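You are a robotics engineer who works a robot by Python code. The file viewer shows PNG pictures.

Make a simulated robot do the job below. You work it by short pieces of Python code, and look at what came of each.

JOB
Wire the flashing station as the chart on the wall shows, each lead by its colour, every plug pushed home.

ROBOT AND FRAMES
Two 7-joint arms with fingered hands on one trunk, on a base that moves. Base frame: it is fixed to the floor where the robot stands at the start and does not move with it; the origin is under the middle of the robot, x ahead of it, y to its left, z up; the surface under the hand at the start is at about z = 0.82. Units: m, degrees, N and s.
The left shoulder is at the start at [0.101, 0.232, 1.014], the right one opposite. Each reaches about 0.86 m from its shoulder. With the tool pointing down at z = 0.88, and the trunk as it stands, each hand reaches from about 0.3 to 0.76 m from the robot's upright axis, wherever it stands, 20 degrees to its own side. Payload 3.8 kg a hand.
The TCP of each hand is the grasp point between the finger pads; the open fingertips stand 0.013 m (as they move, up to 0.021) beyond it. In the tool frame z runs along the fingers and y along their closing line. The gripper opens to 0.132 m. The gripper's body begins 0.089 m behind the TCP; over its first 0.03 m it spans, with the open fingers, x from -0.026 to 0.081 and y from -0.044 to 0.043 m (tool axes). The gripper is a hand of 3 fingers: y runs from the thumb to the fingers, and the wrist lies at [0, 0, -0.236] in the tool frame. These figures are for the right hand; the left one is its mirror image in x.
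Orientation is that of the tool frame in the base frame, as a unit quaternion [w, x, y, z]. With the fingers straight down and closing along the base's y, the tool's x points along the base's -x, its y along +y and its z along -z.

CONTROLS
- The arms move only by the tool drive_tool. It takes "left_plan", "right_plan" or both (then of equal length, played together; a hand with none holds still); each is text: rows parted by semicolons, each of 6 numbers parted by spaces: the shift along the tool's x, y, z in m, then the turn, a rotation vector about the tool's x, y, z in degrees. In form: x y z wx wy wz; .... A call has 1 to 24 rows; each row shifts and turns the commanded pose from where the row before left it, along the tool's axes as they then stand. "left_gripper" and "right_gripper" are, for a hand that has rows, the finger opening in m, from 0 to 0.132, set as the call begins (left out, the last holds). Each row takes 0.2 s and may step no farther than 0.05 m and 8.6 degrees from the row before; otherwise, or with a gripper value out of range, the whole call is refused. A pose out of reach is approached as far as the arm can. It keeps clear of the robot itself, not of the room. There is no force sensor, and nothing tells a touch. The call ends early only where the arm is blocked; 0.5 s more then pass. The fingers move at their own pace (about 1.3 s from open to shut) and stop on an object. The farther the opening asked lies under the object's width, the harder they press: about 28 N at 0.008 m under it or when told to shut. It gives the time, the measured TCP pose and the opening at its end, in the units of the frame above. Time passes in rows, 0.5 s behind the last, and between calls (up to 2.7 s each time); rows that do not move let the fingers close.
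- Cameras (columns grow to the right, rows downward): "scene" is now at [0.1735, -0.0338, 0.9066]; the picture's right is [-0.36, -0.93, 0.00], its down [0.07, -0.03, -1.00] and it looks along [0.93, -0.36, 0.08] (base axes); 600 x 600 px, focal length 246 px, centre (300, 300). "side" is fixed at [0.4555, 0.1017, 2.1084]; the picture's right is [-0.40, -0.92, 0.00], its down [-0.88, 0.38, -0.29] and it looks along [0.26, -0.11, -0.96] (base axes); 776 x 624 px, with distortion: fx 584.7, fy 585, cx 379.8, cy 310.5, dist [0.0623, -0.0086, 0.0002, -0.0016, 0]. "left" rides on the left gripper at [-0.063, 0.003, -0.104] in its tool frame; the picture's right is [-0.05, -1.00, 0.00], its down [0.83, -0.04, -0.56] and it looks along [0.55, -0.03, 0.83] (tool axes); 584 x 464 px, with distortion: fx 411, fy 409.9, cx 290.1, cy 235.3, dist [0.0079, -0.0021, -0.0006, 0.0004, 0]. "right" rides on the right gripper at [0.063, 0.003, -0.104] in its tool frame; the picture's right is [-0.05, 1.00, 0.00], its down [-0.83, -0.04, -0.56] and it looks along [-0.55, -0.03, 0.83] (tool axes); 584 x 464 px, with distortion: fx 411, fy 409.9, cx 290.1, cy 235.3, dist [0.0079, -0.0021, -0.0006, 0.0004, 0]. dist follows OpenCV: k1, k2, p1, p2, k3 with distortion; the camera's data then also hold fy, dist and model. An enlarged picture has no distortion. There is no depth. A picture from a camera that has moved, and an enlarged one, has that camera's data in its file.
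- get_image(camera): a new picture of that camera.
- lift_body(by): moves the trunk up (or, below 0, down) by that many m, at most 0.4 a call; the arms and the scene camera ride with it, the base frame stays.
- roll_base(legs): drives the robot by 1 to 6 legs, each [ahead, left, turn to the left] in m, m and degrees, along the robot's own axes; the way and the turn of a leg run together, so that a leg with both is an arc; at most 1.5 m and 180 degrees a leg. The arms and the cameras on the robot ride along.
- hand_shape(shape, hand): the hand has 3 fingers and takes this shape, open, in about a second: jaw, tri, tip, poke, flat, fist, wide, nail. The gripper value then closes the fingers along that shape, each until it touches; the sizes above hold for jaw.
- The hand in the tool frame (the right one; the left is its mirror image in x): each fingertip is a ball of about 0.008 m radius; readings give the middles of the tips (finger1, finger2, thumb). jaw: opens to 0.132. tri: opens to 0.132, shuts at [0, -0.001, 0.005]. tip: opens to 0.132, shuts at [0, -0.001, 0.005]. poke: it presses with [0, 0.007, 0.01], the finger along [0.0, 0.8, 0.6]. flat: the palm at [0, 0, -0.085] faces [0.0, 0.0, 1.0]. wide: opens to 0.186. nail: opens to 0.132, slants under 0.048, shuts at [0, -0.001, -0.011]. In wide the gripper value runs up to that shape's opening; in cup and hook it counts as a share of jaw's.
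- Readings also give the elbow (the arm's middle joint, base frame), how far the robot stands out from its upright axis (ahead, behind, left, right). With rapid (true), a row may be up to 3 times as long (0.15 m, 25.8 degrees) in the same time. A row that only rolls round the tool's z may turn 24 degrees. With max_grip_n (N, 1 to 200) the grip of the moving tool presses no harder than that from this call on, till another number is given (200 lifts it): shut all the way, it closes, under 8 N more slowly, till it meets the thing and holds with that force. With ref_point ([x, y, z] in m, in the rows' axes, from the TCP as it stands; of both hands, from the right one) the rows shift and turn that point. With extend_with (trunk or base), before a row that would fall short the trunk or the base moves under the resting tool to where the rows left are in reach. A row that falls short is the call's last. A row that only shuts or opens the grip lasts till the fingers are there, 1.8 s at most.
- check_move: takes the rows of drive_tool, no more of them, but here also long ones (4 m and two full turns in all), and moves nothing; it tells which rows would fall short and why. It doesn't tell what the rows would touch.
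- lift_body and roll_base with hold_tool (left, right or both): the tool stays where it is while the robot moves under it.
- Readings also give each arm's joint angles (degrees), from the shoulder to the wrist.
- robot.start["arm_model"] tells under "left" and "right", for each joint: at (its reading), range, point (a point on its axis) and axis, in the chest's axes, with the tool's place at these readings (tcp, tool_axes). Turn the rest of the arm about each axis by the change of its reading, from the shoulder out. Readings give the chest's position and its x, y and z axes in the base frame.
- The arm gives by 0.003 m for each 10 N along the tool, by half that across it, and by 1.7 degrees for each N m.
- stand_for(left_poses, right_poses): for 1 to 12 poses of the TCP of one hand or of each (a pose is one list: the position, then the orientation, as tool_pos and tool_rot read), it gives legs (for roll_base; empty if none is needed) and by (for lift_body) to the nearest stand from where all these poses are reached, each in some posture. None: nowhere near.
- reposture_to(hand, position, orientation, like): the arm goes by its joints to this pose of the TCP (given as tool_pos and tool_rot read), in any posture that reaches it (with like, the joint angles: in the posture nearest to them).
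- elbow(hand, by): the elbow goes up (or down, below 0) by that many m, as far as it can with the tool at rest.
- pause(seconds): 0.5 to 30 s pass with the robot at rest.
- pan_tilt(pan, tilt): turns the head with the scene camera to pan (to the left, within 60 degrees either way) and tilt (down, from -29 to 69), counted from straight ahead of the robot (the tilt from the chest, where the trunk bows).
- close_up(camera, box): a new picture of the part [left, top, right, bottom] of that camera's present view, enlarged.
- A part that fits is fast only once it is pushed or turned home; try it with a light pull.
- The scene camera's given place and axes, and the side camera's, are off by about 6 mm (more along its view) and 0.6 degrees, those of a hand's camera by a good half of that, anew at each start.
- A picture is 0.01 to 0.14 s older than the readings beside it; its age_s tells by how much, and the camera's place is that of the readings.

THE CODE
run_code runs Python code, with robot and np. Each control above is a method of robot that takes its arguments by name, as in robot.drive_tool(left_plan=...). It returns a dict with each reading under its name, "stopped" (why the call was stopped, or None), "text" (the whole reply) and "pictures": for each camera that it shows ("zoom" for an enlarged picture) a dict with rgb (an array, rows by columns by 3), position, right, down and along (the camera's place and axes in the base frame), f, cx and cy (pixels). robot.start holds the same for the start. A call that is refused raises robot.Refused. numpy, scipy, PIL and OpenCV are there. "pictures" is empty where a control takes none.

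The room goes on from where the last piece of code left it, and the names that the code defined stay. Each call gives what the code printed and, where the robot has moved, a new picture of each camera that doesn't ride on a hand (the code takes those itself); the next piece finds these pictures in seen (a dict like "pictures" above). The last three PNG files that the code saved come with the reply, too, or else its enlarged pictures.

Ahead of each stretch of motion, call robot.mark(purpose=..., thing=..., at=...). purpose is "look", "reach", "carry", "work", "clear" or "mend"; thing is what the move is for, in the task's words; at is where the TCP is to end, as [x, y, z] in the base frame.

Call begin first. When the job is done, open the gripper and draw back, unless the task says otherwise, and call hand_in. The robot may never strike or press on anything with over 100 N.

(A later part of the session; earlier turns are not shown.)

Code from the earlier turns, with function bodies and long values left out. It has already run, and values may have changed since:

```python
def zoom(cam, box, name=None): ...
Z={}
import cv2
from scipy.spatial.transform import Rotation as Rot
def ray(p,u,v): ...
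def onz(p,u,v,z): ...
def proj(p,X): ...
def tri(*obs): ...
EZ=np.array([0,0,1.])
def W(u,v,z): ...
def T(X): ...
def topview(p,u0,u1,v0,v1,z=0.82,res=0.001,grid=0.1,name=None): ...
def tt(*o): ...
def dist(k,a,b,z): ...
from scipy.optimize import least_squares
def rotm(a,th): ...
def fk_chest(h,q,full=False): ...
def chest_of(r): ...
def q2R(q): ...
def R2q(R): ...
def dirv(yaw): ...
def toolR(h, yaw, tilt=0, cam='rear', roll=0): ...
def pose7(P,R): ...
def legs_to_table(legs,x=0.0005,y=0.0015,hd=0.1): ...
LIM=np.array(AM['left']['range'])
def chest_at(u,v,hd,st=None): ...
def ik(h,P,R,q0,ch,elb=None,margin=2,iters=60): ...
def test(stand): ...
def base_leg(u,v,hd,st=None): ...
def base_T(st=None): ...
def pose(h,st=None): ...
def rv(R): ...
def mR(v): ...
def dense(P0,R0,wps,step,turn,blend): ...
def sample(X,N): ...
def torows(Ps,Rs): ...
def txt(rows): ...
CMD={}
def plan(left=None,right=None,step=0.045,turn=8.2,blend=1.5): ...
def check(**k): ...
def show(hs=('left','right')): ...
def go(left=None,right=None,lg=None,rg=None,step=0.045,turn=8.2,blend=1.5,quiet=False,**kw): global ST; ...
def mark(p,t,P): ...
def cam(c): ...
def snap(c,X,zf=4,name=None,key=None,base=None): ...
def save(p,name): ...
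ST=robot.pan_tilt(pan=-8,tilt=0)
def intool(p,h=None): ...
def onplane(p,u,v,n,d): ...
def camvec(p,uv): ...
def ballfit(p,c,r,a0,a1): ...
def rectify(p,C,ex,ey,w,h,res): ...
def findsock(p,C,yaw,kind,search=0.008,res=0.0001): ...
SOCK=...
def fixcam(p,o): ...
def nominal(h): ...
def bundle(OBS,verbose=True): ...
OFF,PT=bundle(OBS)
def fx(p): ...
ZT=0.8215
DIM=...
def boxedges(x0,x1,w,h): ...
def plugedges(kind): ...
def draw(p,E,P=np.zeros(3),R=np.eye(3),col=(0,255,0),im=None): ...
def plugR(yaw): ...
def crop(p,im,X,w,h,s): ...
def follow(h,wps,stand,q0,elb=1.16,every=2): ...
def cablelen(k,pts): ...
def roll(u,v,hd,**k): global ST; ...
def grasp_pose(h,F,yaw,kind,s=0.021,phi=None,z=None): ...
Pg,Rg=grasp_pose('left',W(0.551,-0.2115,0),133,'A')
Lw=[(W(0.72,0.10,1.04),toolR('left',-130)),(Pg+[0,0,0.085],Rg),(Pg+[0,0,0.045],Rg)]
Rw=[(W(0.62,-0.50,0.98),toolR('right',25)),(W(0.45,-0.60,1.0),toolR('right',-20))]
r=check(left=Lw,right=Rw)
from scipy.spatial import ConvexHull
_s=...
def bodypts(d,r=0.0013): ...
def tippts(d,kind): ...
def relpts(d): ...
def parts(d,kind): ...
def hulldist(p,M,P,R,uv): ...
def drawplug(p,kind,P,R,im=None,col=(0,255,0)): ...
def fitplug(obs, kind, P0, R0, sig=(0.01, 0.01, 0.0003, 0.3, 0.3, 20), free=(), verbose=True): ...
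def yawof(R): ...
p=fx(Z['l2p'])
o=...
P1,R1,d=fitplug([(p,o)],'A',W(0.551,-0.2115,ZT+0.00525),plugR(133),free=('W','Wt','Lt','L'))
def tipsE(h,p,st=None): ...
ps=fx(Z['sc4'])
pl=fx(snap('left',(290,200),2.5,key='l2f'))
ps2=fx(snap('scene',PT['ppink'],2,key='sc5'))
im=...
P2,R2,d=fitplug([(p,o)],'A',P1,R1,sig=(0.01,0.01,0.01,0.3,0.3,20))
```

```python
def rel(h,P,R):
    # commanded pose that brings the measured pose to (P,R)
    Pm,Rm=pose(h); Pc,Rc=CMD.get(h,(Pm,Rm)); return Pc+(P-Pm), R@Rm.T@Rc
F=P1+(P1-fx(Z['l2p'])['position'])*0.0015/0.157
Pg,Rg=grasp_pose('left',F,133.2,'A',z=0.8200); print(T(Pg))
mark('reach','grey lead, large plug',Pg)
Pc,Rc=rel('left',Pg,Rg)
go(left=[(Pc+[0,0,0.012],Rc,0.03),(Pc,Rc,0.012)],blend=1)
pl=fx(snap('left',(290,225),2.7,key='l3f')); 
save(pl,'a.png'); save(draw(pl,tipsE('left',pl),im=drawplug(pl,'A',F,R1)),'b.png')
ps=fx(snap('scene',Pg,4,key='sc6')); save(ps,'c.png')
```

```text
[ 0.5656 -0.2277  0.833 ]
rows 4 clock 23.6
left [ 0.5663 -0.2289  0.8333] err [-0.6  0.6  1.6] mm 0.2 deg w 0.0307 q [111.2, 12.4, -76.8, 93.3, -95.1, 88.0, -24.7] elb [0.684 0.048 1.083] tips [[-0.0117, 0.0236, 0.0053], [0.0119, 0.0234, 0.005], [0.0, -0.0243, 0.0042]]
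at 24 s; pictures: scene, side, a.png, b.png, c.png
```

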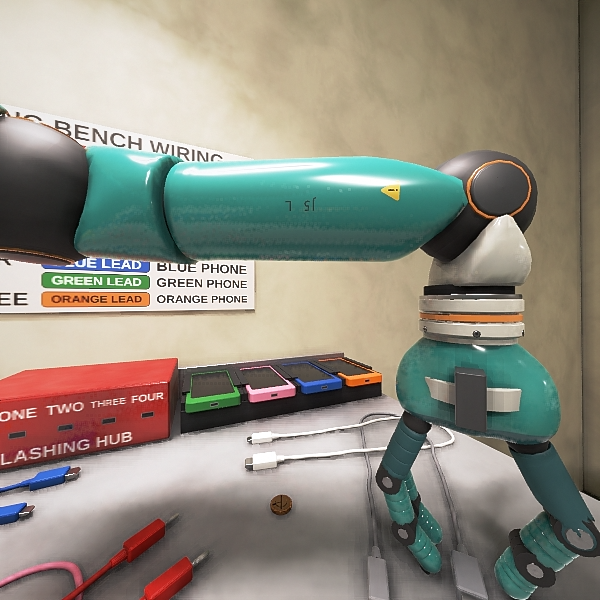

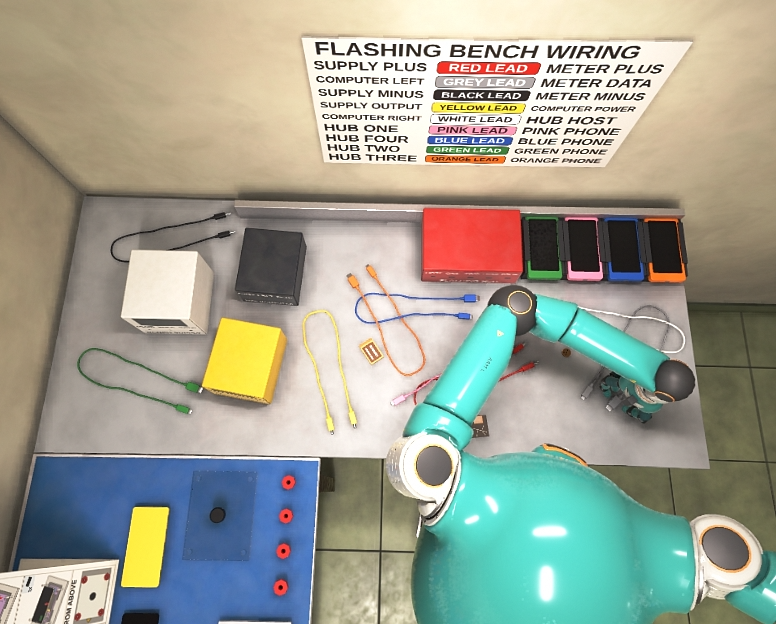

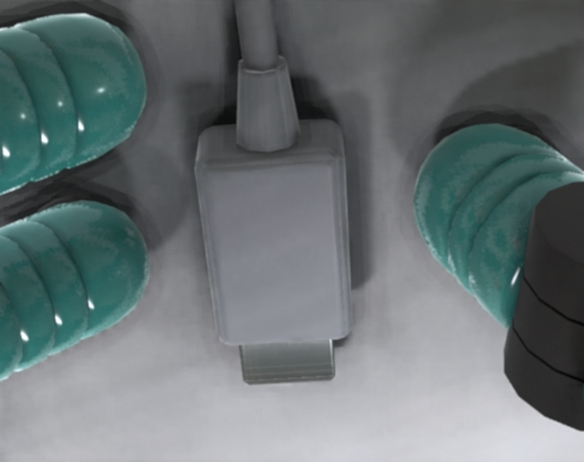

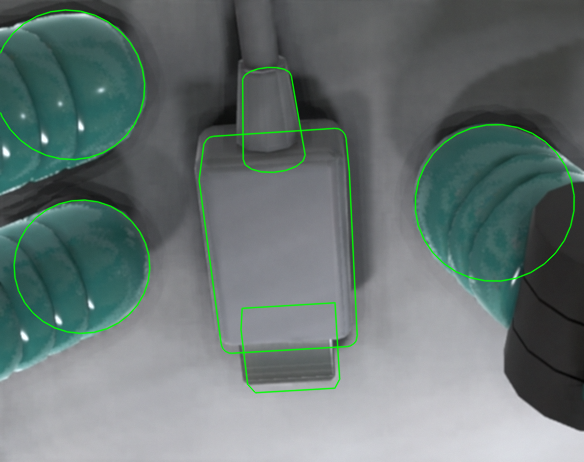

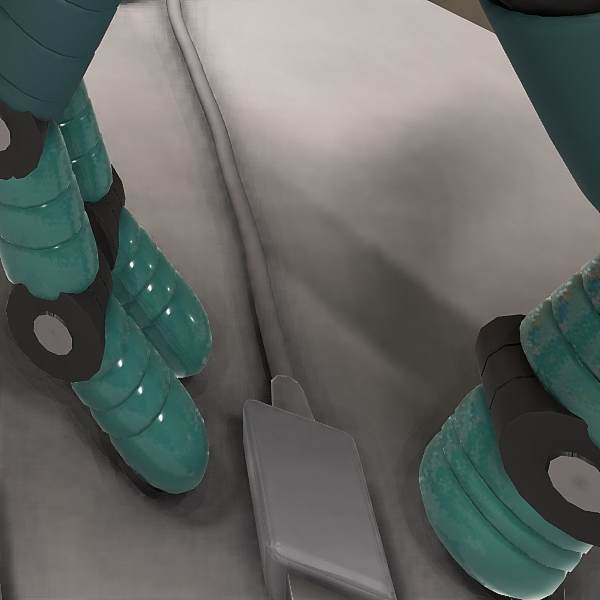

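```python
def rep_tool(h,P,R,st=None):
    Pt,Rt=pose(h,st); p=Rt.T@(P-Pt); r=Rt.T@R; sg=-1 if h=='right' else 1
    # hand axes: fwd, left, up
    B=np.diag([sg,-sg,-1.]); p2=B@p; e=Rot.from_matrix(B@r).as_euler('ZYX',degrees=True)
    print('in hand: front face fwd/left/up mm',(p2*1000).round(2),'yaw/pitch(down+)/roll',e.round(1)); return p,r
o={'b':[(195,165),(206,255),(217,335),(344,150),(348,240),(352,325),(235,345),(342,341),(220,125),(320,120)],'t':[(240,355),(242,375),(332,350),(334,372),(288,383)]}
P3,R3,d=fitplug([(pl,o)],'A',F,R1,sig=(0.01,0.01,0.01,0.3,0.3,20)); print(T(P3)); rep_tool('left',P3,R3)
def grip(h,w,n=1,**k):
    global ST
    ST=robot.drive_tool(**{h+'_plan':'; '.join(['0 0 0 0 0 0']*n),h+'_gripper':w},**k); show((h,))
grip('left',0.0,max_grip_n=15)
pl=fx(snap('left',(290,225),2.7,'a.png',key='l4f')); ps=fx(snap('scene',Pg,4,'b.png',key='sc7'))
```

```text
fit dx [-1.16 -0.58 -0.2 ] [ 0.  -0.  -0.4] sd [0.38 0.08 0.55] [0.3 0.3 0.3] {} res px [ 0.2 -0.6 -1.3 -0.2 -0.6 -0.1  0.5  2.1  1.   0.2 -0.5 -0.2 -1.2 -0.2 -0.3]
[ 0.5528 -0.2125  0.825 ]
in hand: front face fwd/left/up mm [21.18  1.32 -8.17] yaw/pitch(down+)/roll [ 6.8 -0.3  0.1]
left [ 0.5651 -0.2281  0.8331] err [-1.8  1.4  1.4] mm 0.5 deg w 0.0192 q [111.2, 12.5, -76.6, 93.4, -95.1, 87.9, -24.7] elb [0.686 0.046 1.081] tips [[-0.0125, 0.0169, 0.006], [0.0116, 0.0166, 0.0047], [-0.0004, -0.0185, 0.0039]]
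at 24 s; pictures: scene, side, a.png, b.png
```

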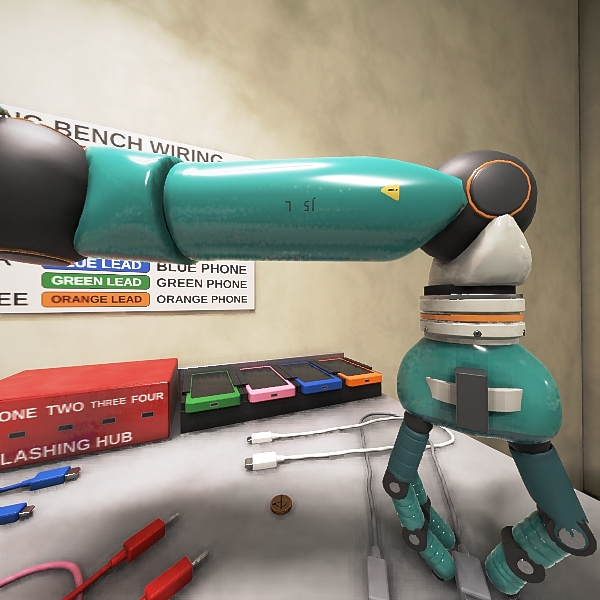

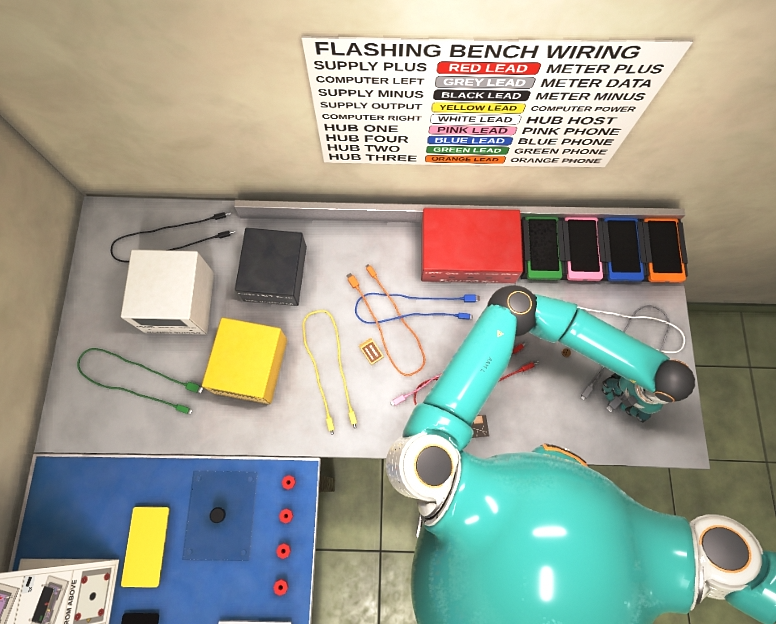

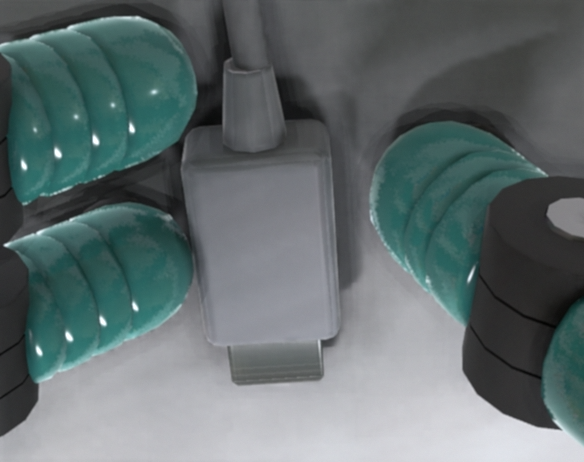

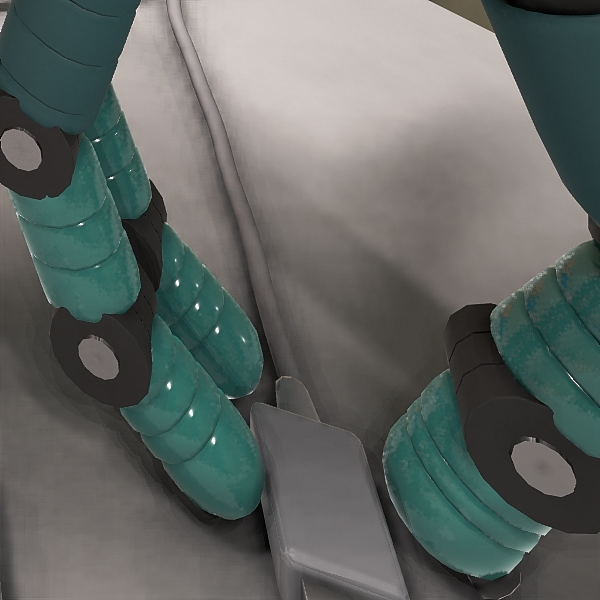

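```python
print(ST['text'])
r=robot.get_image(camera='left'); print(r['text'])
pl=fx(snap('left',(290,225),2.7,'a.png',key='l5f'))
```

```text
clock: 24.3
left_tool_pos: [0.4173, -0.4441, 0.8331]
left_tool_rot: [0.001, 0.635, 0.772, -0.004]
left_gripper_width: 0.0192
left_shape: jaw
left_fingertips: [[-0.0125, 0.0169, 0.006], [0.0116, 0.0166, 0.0047], [-0.0004, -0.0185, 0.0039]]
left_joint angles: [111.2, 12.5, -76.6, 93.4, -95.1, 87.9, -24.7]
left_elbow: [0.6423, -0.2462, 1.0811]
right_tool_pos: [0.1555, -0.7315, 1.0005]
right_tool_rot: [0.0, 0.38, 0.925, 0.001]
right_gripper_width: 0.0252
right_shape: tip
right_fingertips: [[0.0124, 0.0214, 0.0052], [-0.0125, 0.0215, 0.0049], [-0.0005, -0.0228, 0.0043]]
right_joint angles: [99.0, 128.7, -73.4, 108.0, 111.8, -90.7, -80.6]
right_elbow: [-0.0731, -0.536, 1.2199]
left joints allow a turn about the tool's z of: [140.0, -200.0]
trunk travel left (down, up): [-0.401, 0.081]
robot x, y, heading: [0.2456, -0.1082, -39.8]
stands out: [0.45, 0.28, 0.311, 0.612]
chest position: [0.2741, -0.1292, 1.1002]
chest axes: [[0.7035, -0.5857, -0.4026], [0.6398, 0.7685, 0.0], [0.3094, -0.2576, 0.9154]]
head pan, tilt: [-8.0, 0.0]
taken
at 24 s; pictures: a.png
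```

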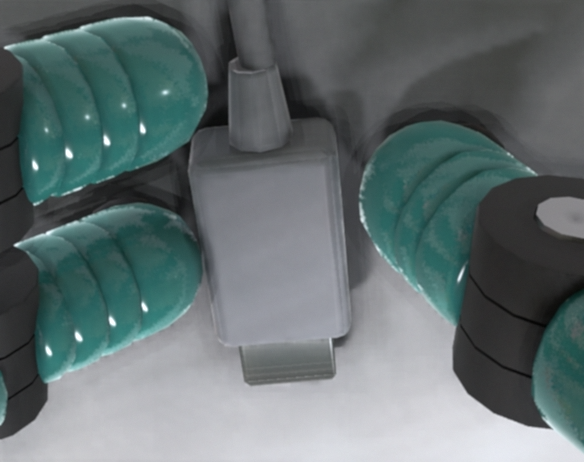

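```python
ST=robot.pause(seconds=1.0); show(('left',)); print(ST['clock'])
pl=fx(snap('left',(290,225),2.7,'a.png',key='l5f')); ps=fx(snap('scene',Pg,4,'b.png',key='sc7'))
```

```text
left [ 0.5655 -0.2288  0.8341] err [-1.4  0.7  2.4] mm 0.2 deg w 0.0111 q [111.3, 12.4, -76.8, 93.3, -95.1, 88.1, -24.7] elb [0.685 0.045 1.083] tips [[-0.0116, 0.01, 0.0048], [0.0129, 0.0146, 0.0044], [0.0003, -0.013, 0.0042]]
25.4
at 26 s; pictures: scene, side, a.png, b.png
```

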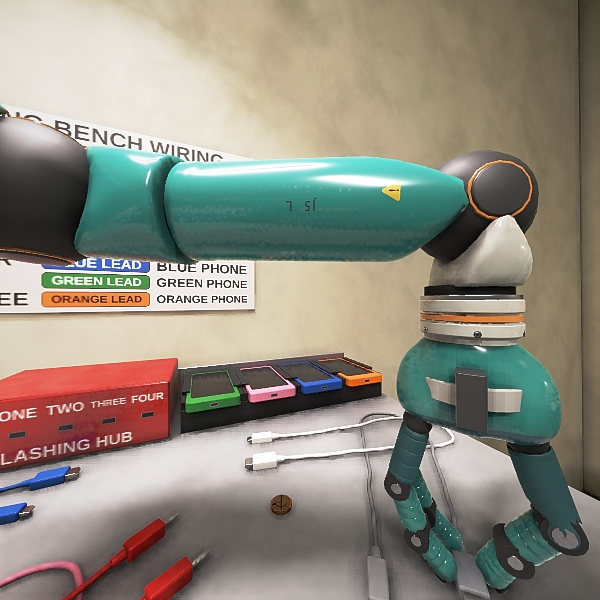

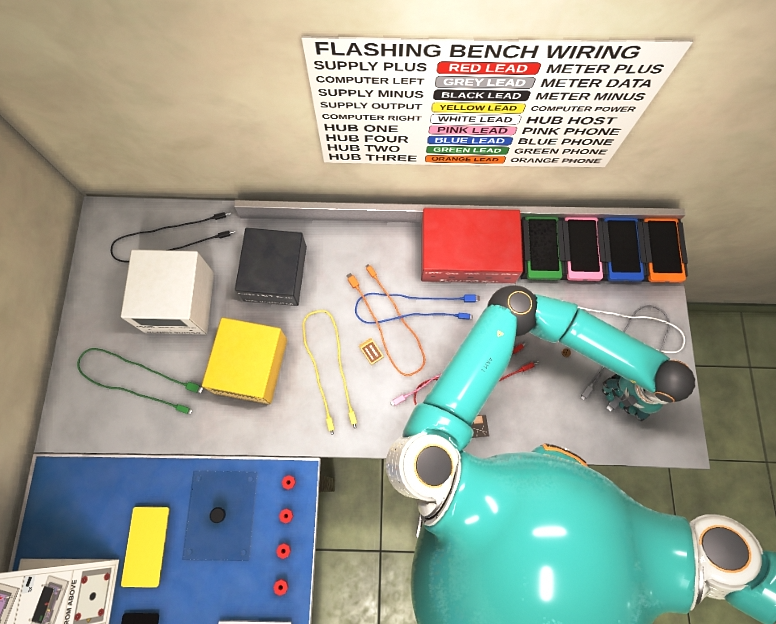

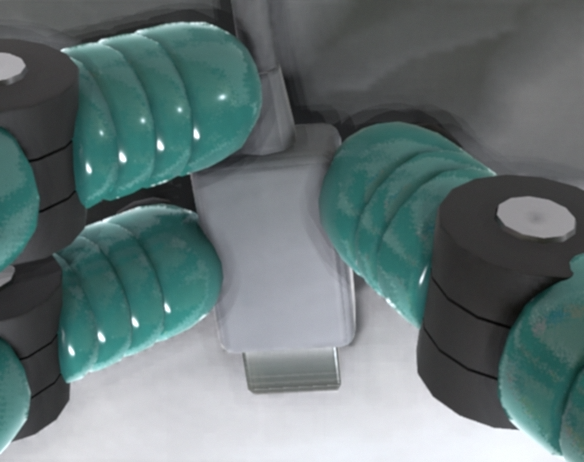

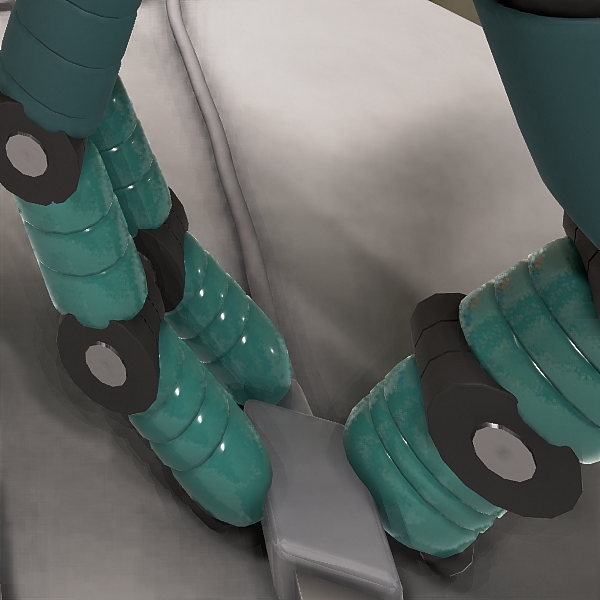

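```python
mark('carry','grey lead',W(0.735,0.541,0.87))
Pc,Rc=CMD['left']
go(left=[(Pc+[0,0,0.03],Rc,0.015),(W(0.60,-0.25,0.93),toolR('left',150)),(W(0.70,-0.285,1.02),toolR('left',215,5))])
pl=fx(snap('left',(290,225),2.7,'a.png',key='l6f')); p=cam('left'); save(p,'b.png')
```

```text
rows 15 clock 29.1
left [ 0.7006 -0.2829  1.019 ] err [ 0.6  2.1 -1. ] mm 0.2 deg w 0.0096 q [129.7, 9.7, -66.0, 48.2, -80.3, 100.4, 29.0] elb [0.652 0.011 1.189] tips [[-0.0128, 0.0092, 0.004], [0.0117, 0.0149, 0.0064], [0.0007, -0.0113, 0.004]]
at 29 s; pictures: scene, side, a.png, b.png
```

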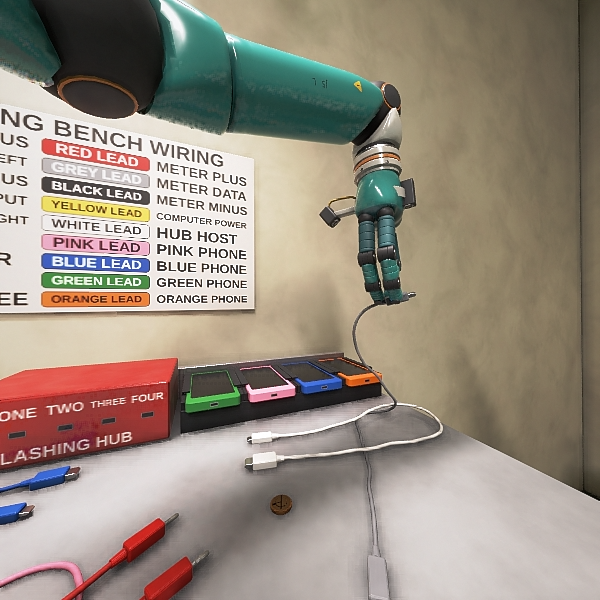

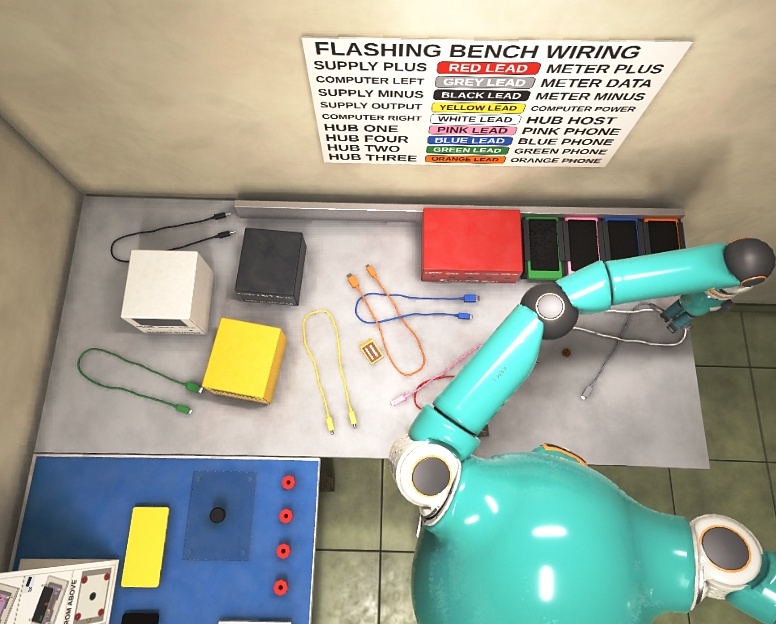

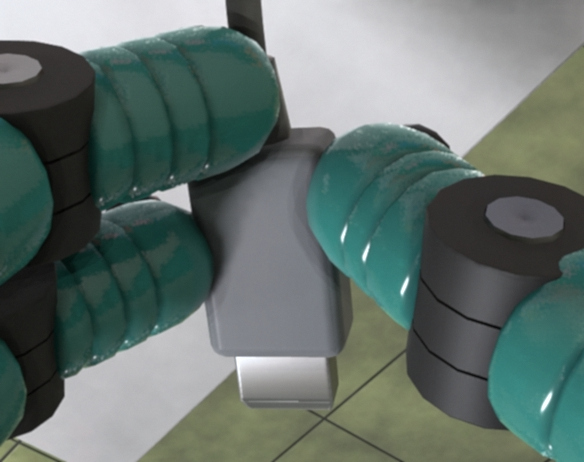

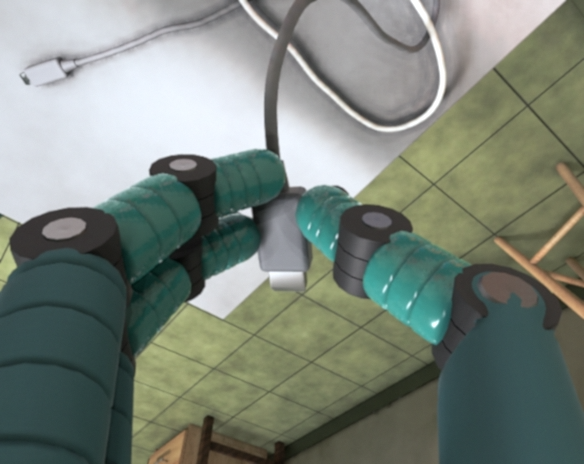

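```python
Pm,Rm=pose('left')
ps=fx(snap('scene',Pm+[0,0,0.0],6,key='sc8')); 
def mag(p,X,s,w=600,h=460):
    q=proj(p,X) if len(X)==3 else np.array(X,float); p2=dict(p)
    M=np.array([[s,0,w/2-s*q[0]+0.5*s-0.5],[0,s,h/2-s*q[1]+0.5*s-0.5]]); p2['rgb']=cv2.warpAffine(p['rgb'],M,(w,h),flags=cv2.INTER_CUBIC)
    p2['f']=p['f']*s; p2['cx']=(p['cx']-q[0])*s+w/2; p2['cy']=(p['cy']-q[1])*s+h/2; return p2
ps2=mag(ps,Pm+Rm@[0.005,0,0.005],2.5); save(ps2,'a.png')
pl=fx(snap('left',(285,238),4,'b.png',key='l7f'))
```

```text
at 29 s; pictures: a.png, b.png
```

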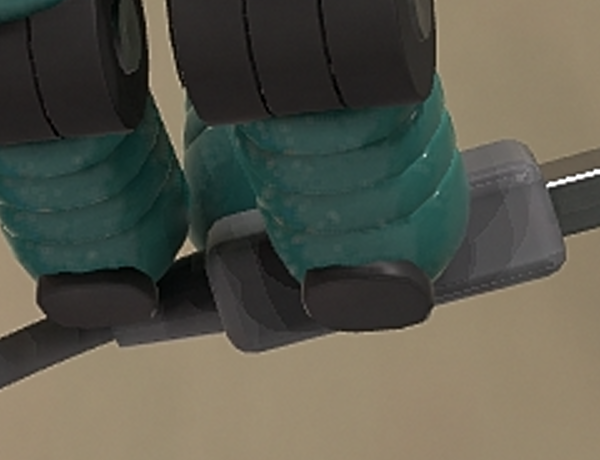

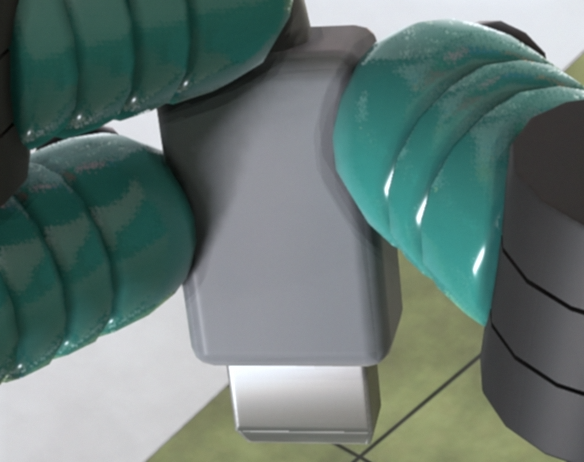

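```python
oh={'b':[(160,115),(163,145),(184,290),(190,345),(210,364),(370,366),(393,350),(401,320),(399,255),(320,27),(365,30)],'t':[(230,380),(236,430),(300,442),(380,380),(380,415),(372,438)]}
os_={'b':[(510,140),(470,148),(535,170),(550,215),(566,260),(545,278),(450,300),(260,351),(228,335),(208,255),(225,216)],'t':[(590,149),(590,229)],'r':[(125,346),(200,333)]}
Bl=np.diag([1,-1,-1.])
P0=Pm+Rm@np.array([0.021,0,0.007]); R0=Rm@Bl@rotm(EZ,np.radians(7))
Pa,Ra,_=fitplug([(pl,oh)],'A',P0,R0,sig=(0.01,0.01,0.01,30,30,30)); rep_tool('left',Pa,Ra)
Pb,Rb,_=fitplug([(ps2,os_)],'A',Pa,Ra,sig=(0.01,0.001,0.01,30,30,2)); rep_tool('left',Pb,Rb)
save(draw(pl,tipsE('left',pl),im=drawplug(pl,'A',Pa,Ra)),'a.png'); save(draw(ps2,tipsE('left',ps2),im=drawplug(ps2,'A',Pb,Rb,im=drawplug(ps2,'A',Pa,Ra),col=(255,0,0))),'b.png')
```

```text
fit dx [0.81 1.25 2.09] [ 9.3 -9.9  2. ] sd [0.46 0.06 0.55] [1.2 1.3 0.4] {} res px [-0.7  0.4 -1.2  0.1  0.   0.8 -0.7 -0.5 -2.2  3.2 -1.2 -0.1  3.5 -1.4  1.3  3.1 -0.1]
in hand: front face fwd/left/up mm [21.65  1.34 -4.91] yaw/pitch(down+)/roll [  8.2 -10.1   9.3]
fit dx [ 2.37 -0.78  0.1 ] [-1.2 -0.4  2. ] sd [0.14 1.12 0.16] [0.6 0.2 1.1] {} res px [-0.4 -0.1 -0.4  0.7  3.7  0.5 -2.2 -0.9  4.5  0.1 -0.7  4.1  3.2  0.   0.2]
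in hand: front face fwd/left/up mm [24.08  0.9  -4.53] yaw/pitch(down+)/roll [ 10.2 -10.8   7.7]
at 29 s; pictures: a.png, b.png
```

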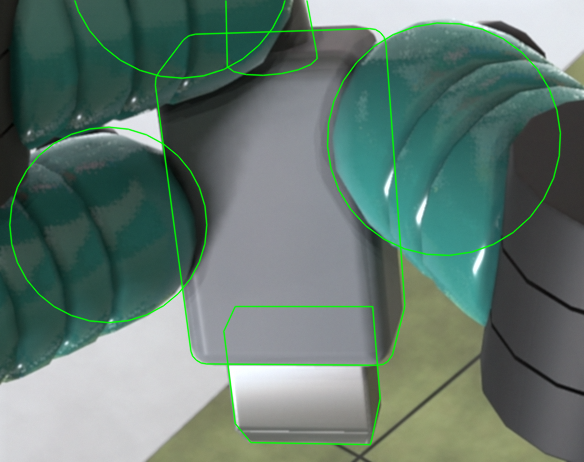

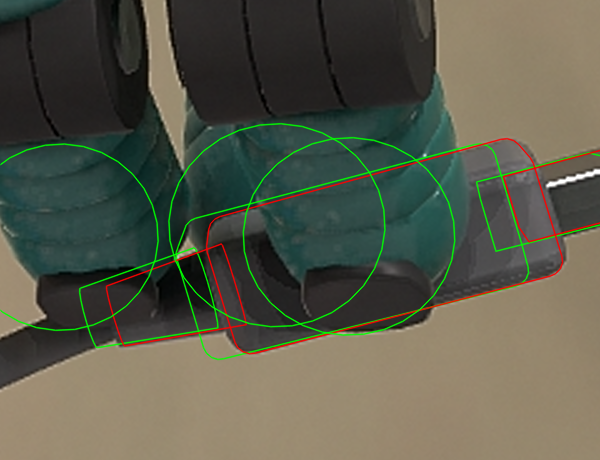

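```python
mark('look','nail pinch for the plugs',pose('right')[0])
ST=robot.hand_shape(shape='nail',hand='right'); show(('right',))
grip('right',0.020,n=2)
pr=fx(snap('right',(300,250),1.6,key='rn1')); save(pr,'a.png'); save(draw(pr,tipsE('right',pr)),'b.png')
pl2=fx(snap('left',(285,238),4,key='l8f')); Pm2,Rm2=pose('left'); show(('left',))
save(drawplug(pl2,'A',Pm2+Rm2@Rm.T@(Pa-Pm),Rm2@Rm.T@Ra),'c.png')
```

```text
right [ 0.4483 -0.5989  1.0006] err [-1.7  1.1  0.6] mm 0.2 deg w 0.1318 q [99.0, 128.8, -73.4, 108.0, 111.8, -90.7, -80.6] elb [ 0.158 -0.517  1.22 ] tips [[0.0115, 0.0727, 0.0058], [-0.012, 0.0727, 0.0057], [0.0007, -0.0725, 0.0046]]
right [ 0.4483 -0.5989  1.0005] err [-1.7  1.1  0.5] mm 0.2 deg w 0.02 q [99.0, 128.8, -73.4, 108.0, 111.8, -90.7, -80.6] elb [ 0.158 -0.517  1.22 ] tips [[0.0119, 0.0172, -0.0105], [-0.0123, 0.0177, -0.011], [-0.0002, -0.0192, -0.0116]]
left [ 0.7005 -0.283   1.0187] err [ 0.5  2.  -1.3] mm 0.1 deg w 0.0096 q [129.7, 9.7, -66.0, 48.3, -80.4, 100.3, 29.0] elb [0.652 0.011 1.189] tips [[-0.0128, 0.0092, 0.004], [0.0117, 0.0149, 0.0064], [0.0007, -0.0113, 0.004]]
at 33 s; pictures: scene, side, a.png, b.png, c.png
```

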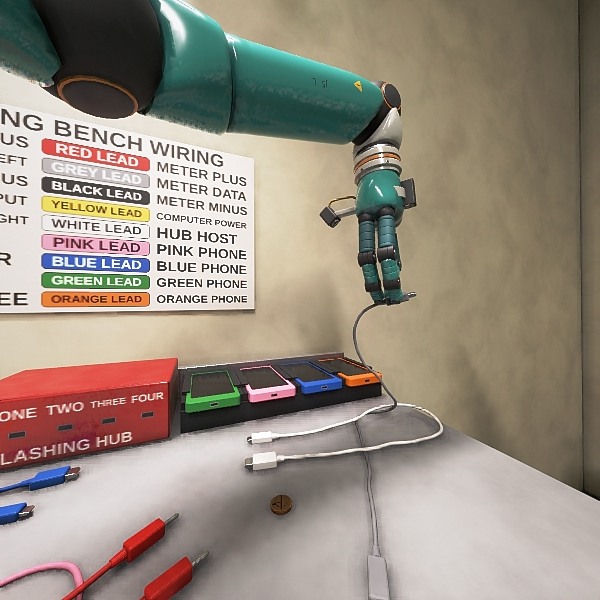

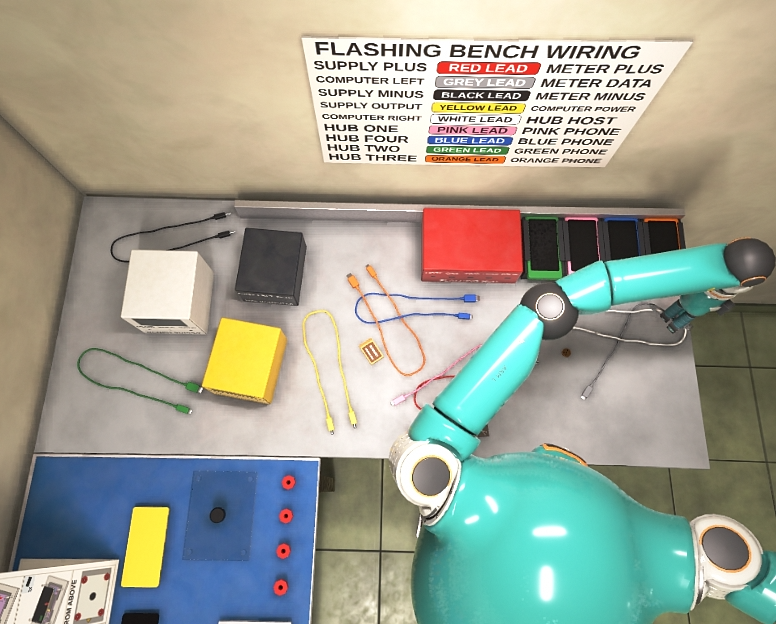

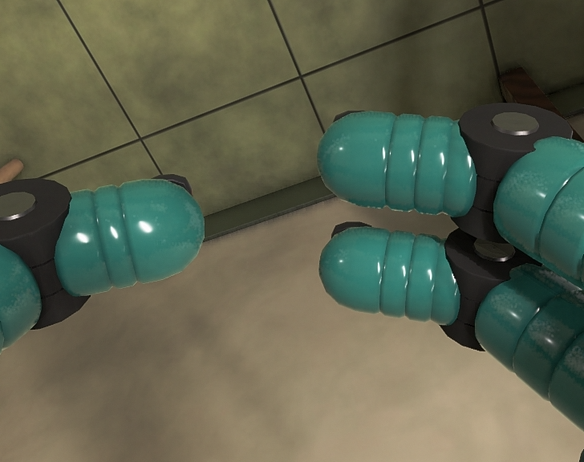

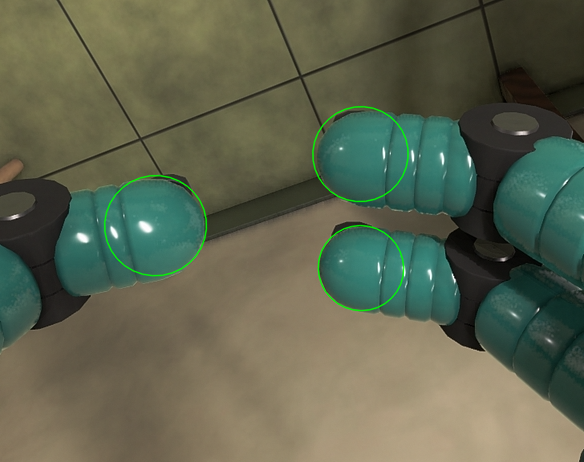

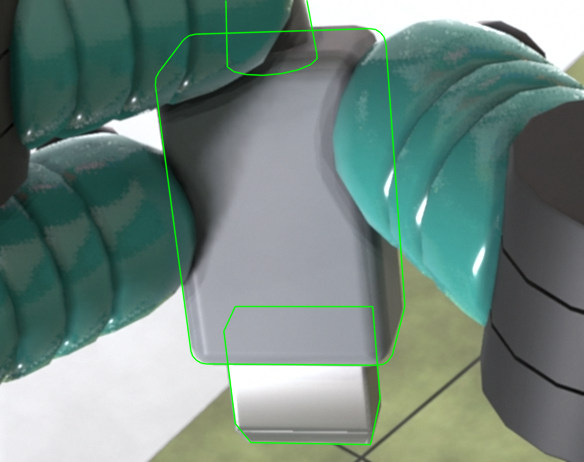

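```python
HOLD={'left':(Rm.T@(Pa-Pm),Rm.T@Ra,'A')}
def heldpose(h,st=None):
    P,R=pose(h,st); p,r,k=HOLD[h]; return P+R@p,R@r
def heldshot(h,name,key=None,zf=4):
    P,R=heldpose(h); b=fx(cam(h)); z=fx(snap(h,proj(b,P-0.008*R[:,0]),zf,key=key)); save(drawplug(z,HOLD[h][2],P,R),name); return z
mark('carry','grey lead',W(0.735,0.541,0.87))
Lw=[(W(0.735,-0.28,1.14),toolR('left',265,22)),(W(0.73,-0.27,1.27),toolR('left',300,42))]
r=check(left=Lw)
if 'every row is in reach' in r['text']:
    go(left=Lw,step=0.035); heldshot('left','a.png'); snap('scene',W(0.72,-0.25,0.88),2.5,'b.png')
```

```text
N 13 every row is in reach
left fingertips at the last pose, as now bent (base frame): [[0.54, -0.544, 1.259], [0.536, -0.564, 1.274], [0.561, -0.55, 1.268]]
rows 13 clock 35.8
left [ 0.7309 -0.2684  1.2709] err [0.9 1.6 0.9] mm 0.1 deg w 0.0095 q [143.6, 34.0, -59.4, 73.5, -87.3, 82.5, 123.7] elb [0.662 0.13  1.298] tips [[-0.0128, 0.0092, 0.004], [0.0117, 0.0149, 0.0064], [0.0007, -0.0113, 0.004]]
at 36 s; pictures: scene, side, a.png, b.png
```

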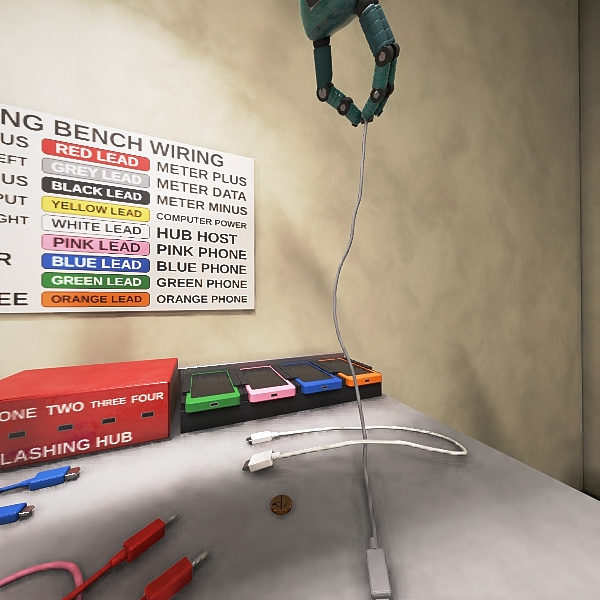

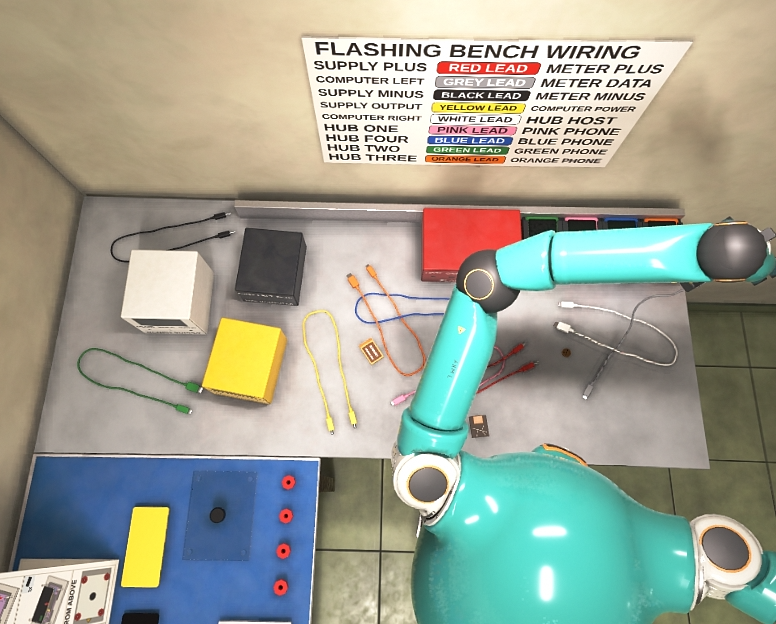

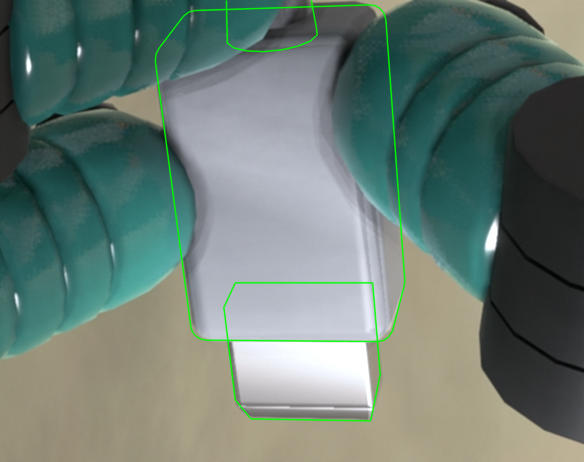

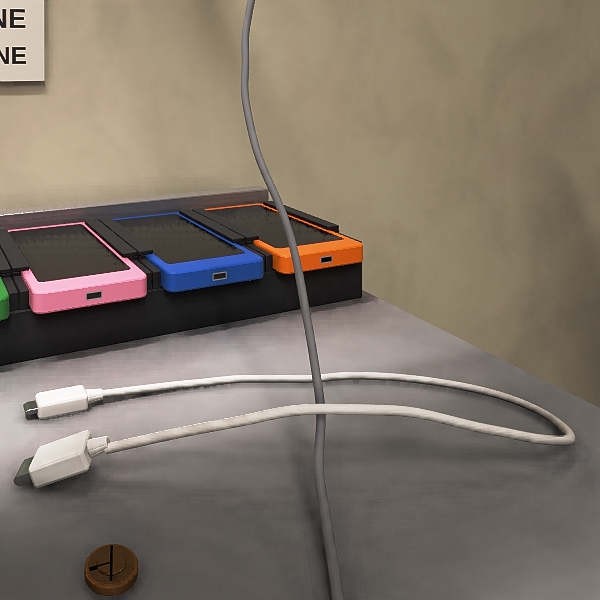

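```python
Lw=[(W(0.76,-0.25,1.36),toolR('left',308,55)),(W(0.77,-0.22,1.44),toolR('left',314,65))]
r=check(left=Lw)
if 'every row is in reach' in r['text']:
    go(left=Lw,step=0.03); snap('scene',W(0.72,-0.25,0.88),2.5,'b.png')
```

```text
N 6 every row is in reach
left fingertips at the last pose, as now bent (base frame): [[0.597, -0.523, 1.427], [0.596, -0.536, 1.448], [0.619, -0.52, 1.439]]
rows 8 clock 38.5
left [ 0.7711 -0.2186  1.4424] err [1.1 1.4 2.4] mm 0.2 deg w 0.0095 q [154.2, 40.0, -58.7, 68.0, -99.8, 78.8, 129.7] elb [0.631 0.162 1.349] tips [[-0.0128, 0.0092, 0.004], [0.0117, 0.0149, 0.0064], [0.0007, -0.0113, 0.004]]
at 39 s; pictures: scene, side, b.png
```

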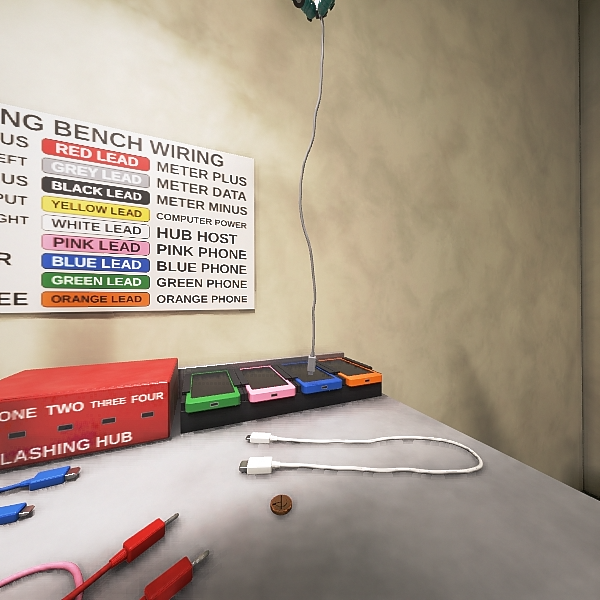

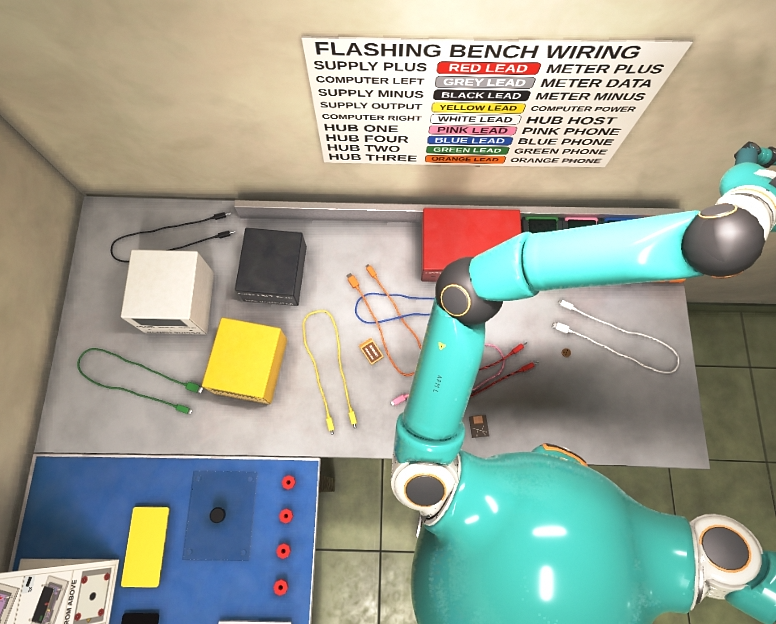

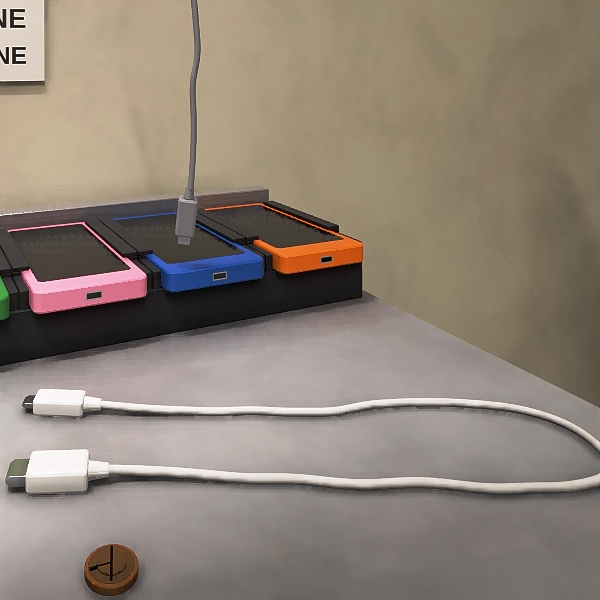

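```python
stand=tuple(base_T())
wA=[(W(0.83,-0.02,1.50),toolR('left',335,72)),(W(0.82,0.28,1.51),toolR('left',368,72)),(W(0.70,0.54,1.51),toolR('left',404,72)),(W(0.52,0.67,1.50),toolR('left',432,70)),(W(0.48,0.68,1.43),toolR('left',440,62))]
wB=[(W(0.475,0.66,1.385),toolR('left',440,55)),(W(0.47,0.54,1.29),toolR('left',432,35)),(W(0.53,0.47,1.21),toolR('left',410,20)),(W(0.66,0.45,1.09),toolR('left',375,5)),(W(0.725,0.52,0.98),toolR('left',349,0))]
o=follow('left',[CMD['left']]+wA+wB,stand,ST['left_joint angles'])
print(o[::3].round(0))
check(left=wA+wB);
```

```text
(np.float64(0.2683348640483587), np.float64(0.004795908271520377), np.float64(-14.999999999999996)) N 42 worst 164.3 17.0 at 30 qmin [  76.   22.  -76.   68. -161.   81.   82.] qmax [167. 144.   8. 115. -57. 112. 161.]
[[ 140.   22.  -18.   68. -136.  101.  119.    0.    0.]
 [ 139.   27.  -12.   74. -144.  110.  116.    0.    0.]
 [ 140.   43.  -18.   78. -140.  112.  119.    0.    0.]
 [ 147.   65.  -37.   84. -125.  112.  127.    0.    0.]
 [ 156.   80.  -52.   84. -124.  112.  125.    0.    0.]
 [ 167.   93.  -64.   90. -128.  112.  122.   12.    5.]
 [ 167.  102.  -61.   90. -145.  112.  110.   23.    9.]
 [ 167.  109.  -54.   93. -161.  112.   98.   32.   14.]
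 [  83.  142.   -1.   73. -134.  112.  114.    0.    0.]
 [ 103.  144.  -23.   82. -128.  112.  121.   77.   10.]
 [  94.  144.  -28.   90.  -92.  112.  146.  164.   14.]
 [  94.  144.  -33.  112.  -65.  112.  161.  116.    3.]
 [ 107.  144.  -52.  115.  -63.  112.  140.   19.    1.]
 [  82.  144.  -60.  109.  -57.   87.  105.    0.    0.]
 [  88.  132.  -76.   97.  -65.   84.   82.    0.    0.]]
N 42 left hand would fall short: row 9, 10, 11, 12, 13, 14, 15, 16, 17, 18, 19, 20, 21, 22, 23, 24 (row 9: joint 1, 6 at its end (1 is at the shoulder); short by 0.072 m and 10.0 degrees; another posture of the arm reaches the last pose; with extend_with the robot looks for a place from which the rows are in reach)
left fingertips at the last pose, as now bent (base frame): [[0.862, 0.169, 0.977], [0.878, 0.15, 0.975], [0.884, 0.179, 0.978]]
at 41 s; pictures: scene, side
```

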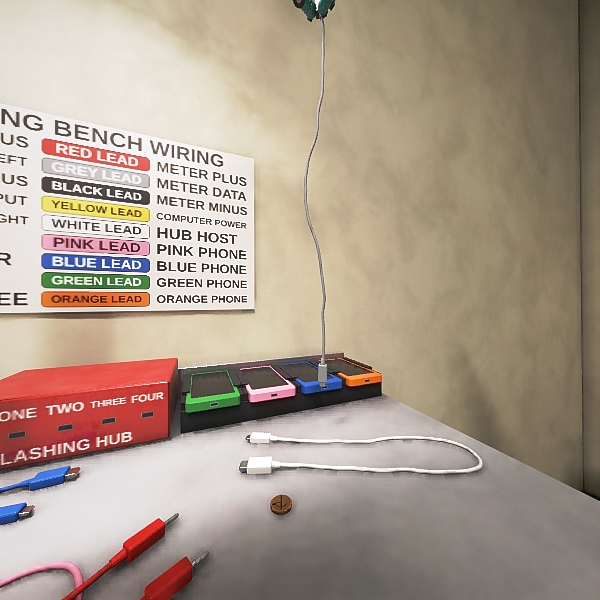

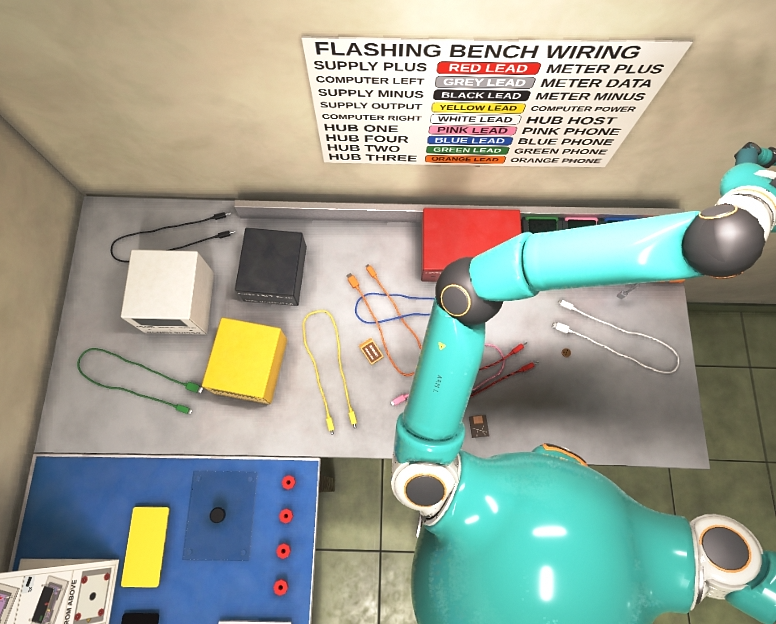

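```python
def follow(h,wps,stand,q0,pr=False):
    ch=chest_at(*stand); X=dense(wps[0][0],wps[0][1],wps[1:],0.045,8.2,1.5); N=int(np.ceil((len(X)-1)/20)); Ps,Rs=sample(X,N); q=np.array(q0,float); out=[]
    cp,cR=ch
    for P,R in zip(Ps,Rs):
        Pc=cR.T@(P-cp); Rc=cR.T@R; qp=q.copy()
        def res(x):
            p,r,pts,_=fk_chest(h,x,True); m=np.minimum(x-LIM[:,0],LIM[:,1]-x); ez=(cp+cR@pts[3])[2]
            return np.r_[(p-Pc)*1000,np.degrees(rv(r@Rc.T))*2,0.01*(x-qp),0.03*np.maximum(0,15-m),20*max(0,1.06-ez)]
        f=least_squares(res,np.clip(q,LIM[:,0]+1.1,LIM[:,1]-1.1),bounds=(LIM[:,0]+1,LIM[:,1]-1),max_nfev=25); q=f.x
        out.append(np.r_[q,np.linalg.norm(f.fun[:3]),np.linalg.norm(f.fun[3:6])/2])
    out=np.array(out); print(np.round(stand,2),'N',N,'worst',out[:,7].max().round(1),out[:,8].max().round(1),'at',out[:,7].argmax(),'qmin',out[:,:7].min(0).round(),'qmax',out[:,:7].max(0).round())
    if pr: print(out[::3].round(0))
    return out
def ride(h,stand):
    P,R=pose(h); b=base_T(); Rz=rotm(EZ,np.radians(stand[2]-b[2])); return W(stand[0],stand[1],0)+Rz@(P-W(b[0],b[1],0)),Rz@R
wA=[(W(0.74,0.30,1.45),toolR('left',358,65)),(W(0.58,0.47,1.445),toolR('left',385,60)),(W(0.49,0.57,1.44),toolR('left',410,58)),(W(0.485,0.68,1.425),toolR('left',420,58))]
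wB=[(W(0.48,0.66,1.385),toolR('left',420,52)),(W(0.48,0.55,1.29),toolR('left',410,35)),(W(0.54,0.47,1.21),toolR('left',392,20)),(W(0.66,0.45,1.09),toolR('left',370,5)),(W(0.725,0.52,0.98),toolR('left',349,0)),(W(0.735,0.543,0.87),toolR('left',349,-10))]
for st_ in [(0.23,0.07,5),(0.20,0.07,5),(0.22,0.04,10)]:
    o=follow('left',[ride('left',st_)]+wA+wB,st_,ST['left_joint angles'])
```

```text
[0.23 0.07 5.  ] N 36 worst 17.0 24.4 at 15 qmin [ -65.   40.  -68.   59. -108.   79.   83.] qmax [169. 146.  74. 113. -51. 114. 151.]
[0.2  0.07 5.  ] N 36 worst 15.9 22.1 at 16 qmin [ -65.   40.  -70.   56. -122.   79.   84.] qmax [169. 146.  80. 110. -52. 114. 152.]
[ 0.22  0.04 10.  ] N 35 worst 11.9 16.1 at 15 qmin [ -65.   40.  -75.   58. -124.   76.   83.] qmax [169. 146.  87. 104. -53. 114. 147.]
at 41 s; pictures: none, as the robot has not moved
```

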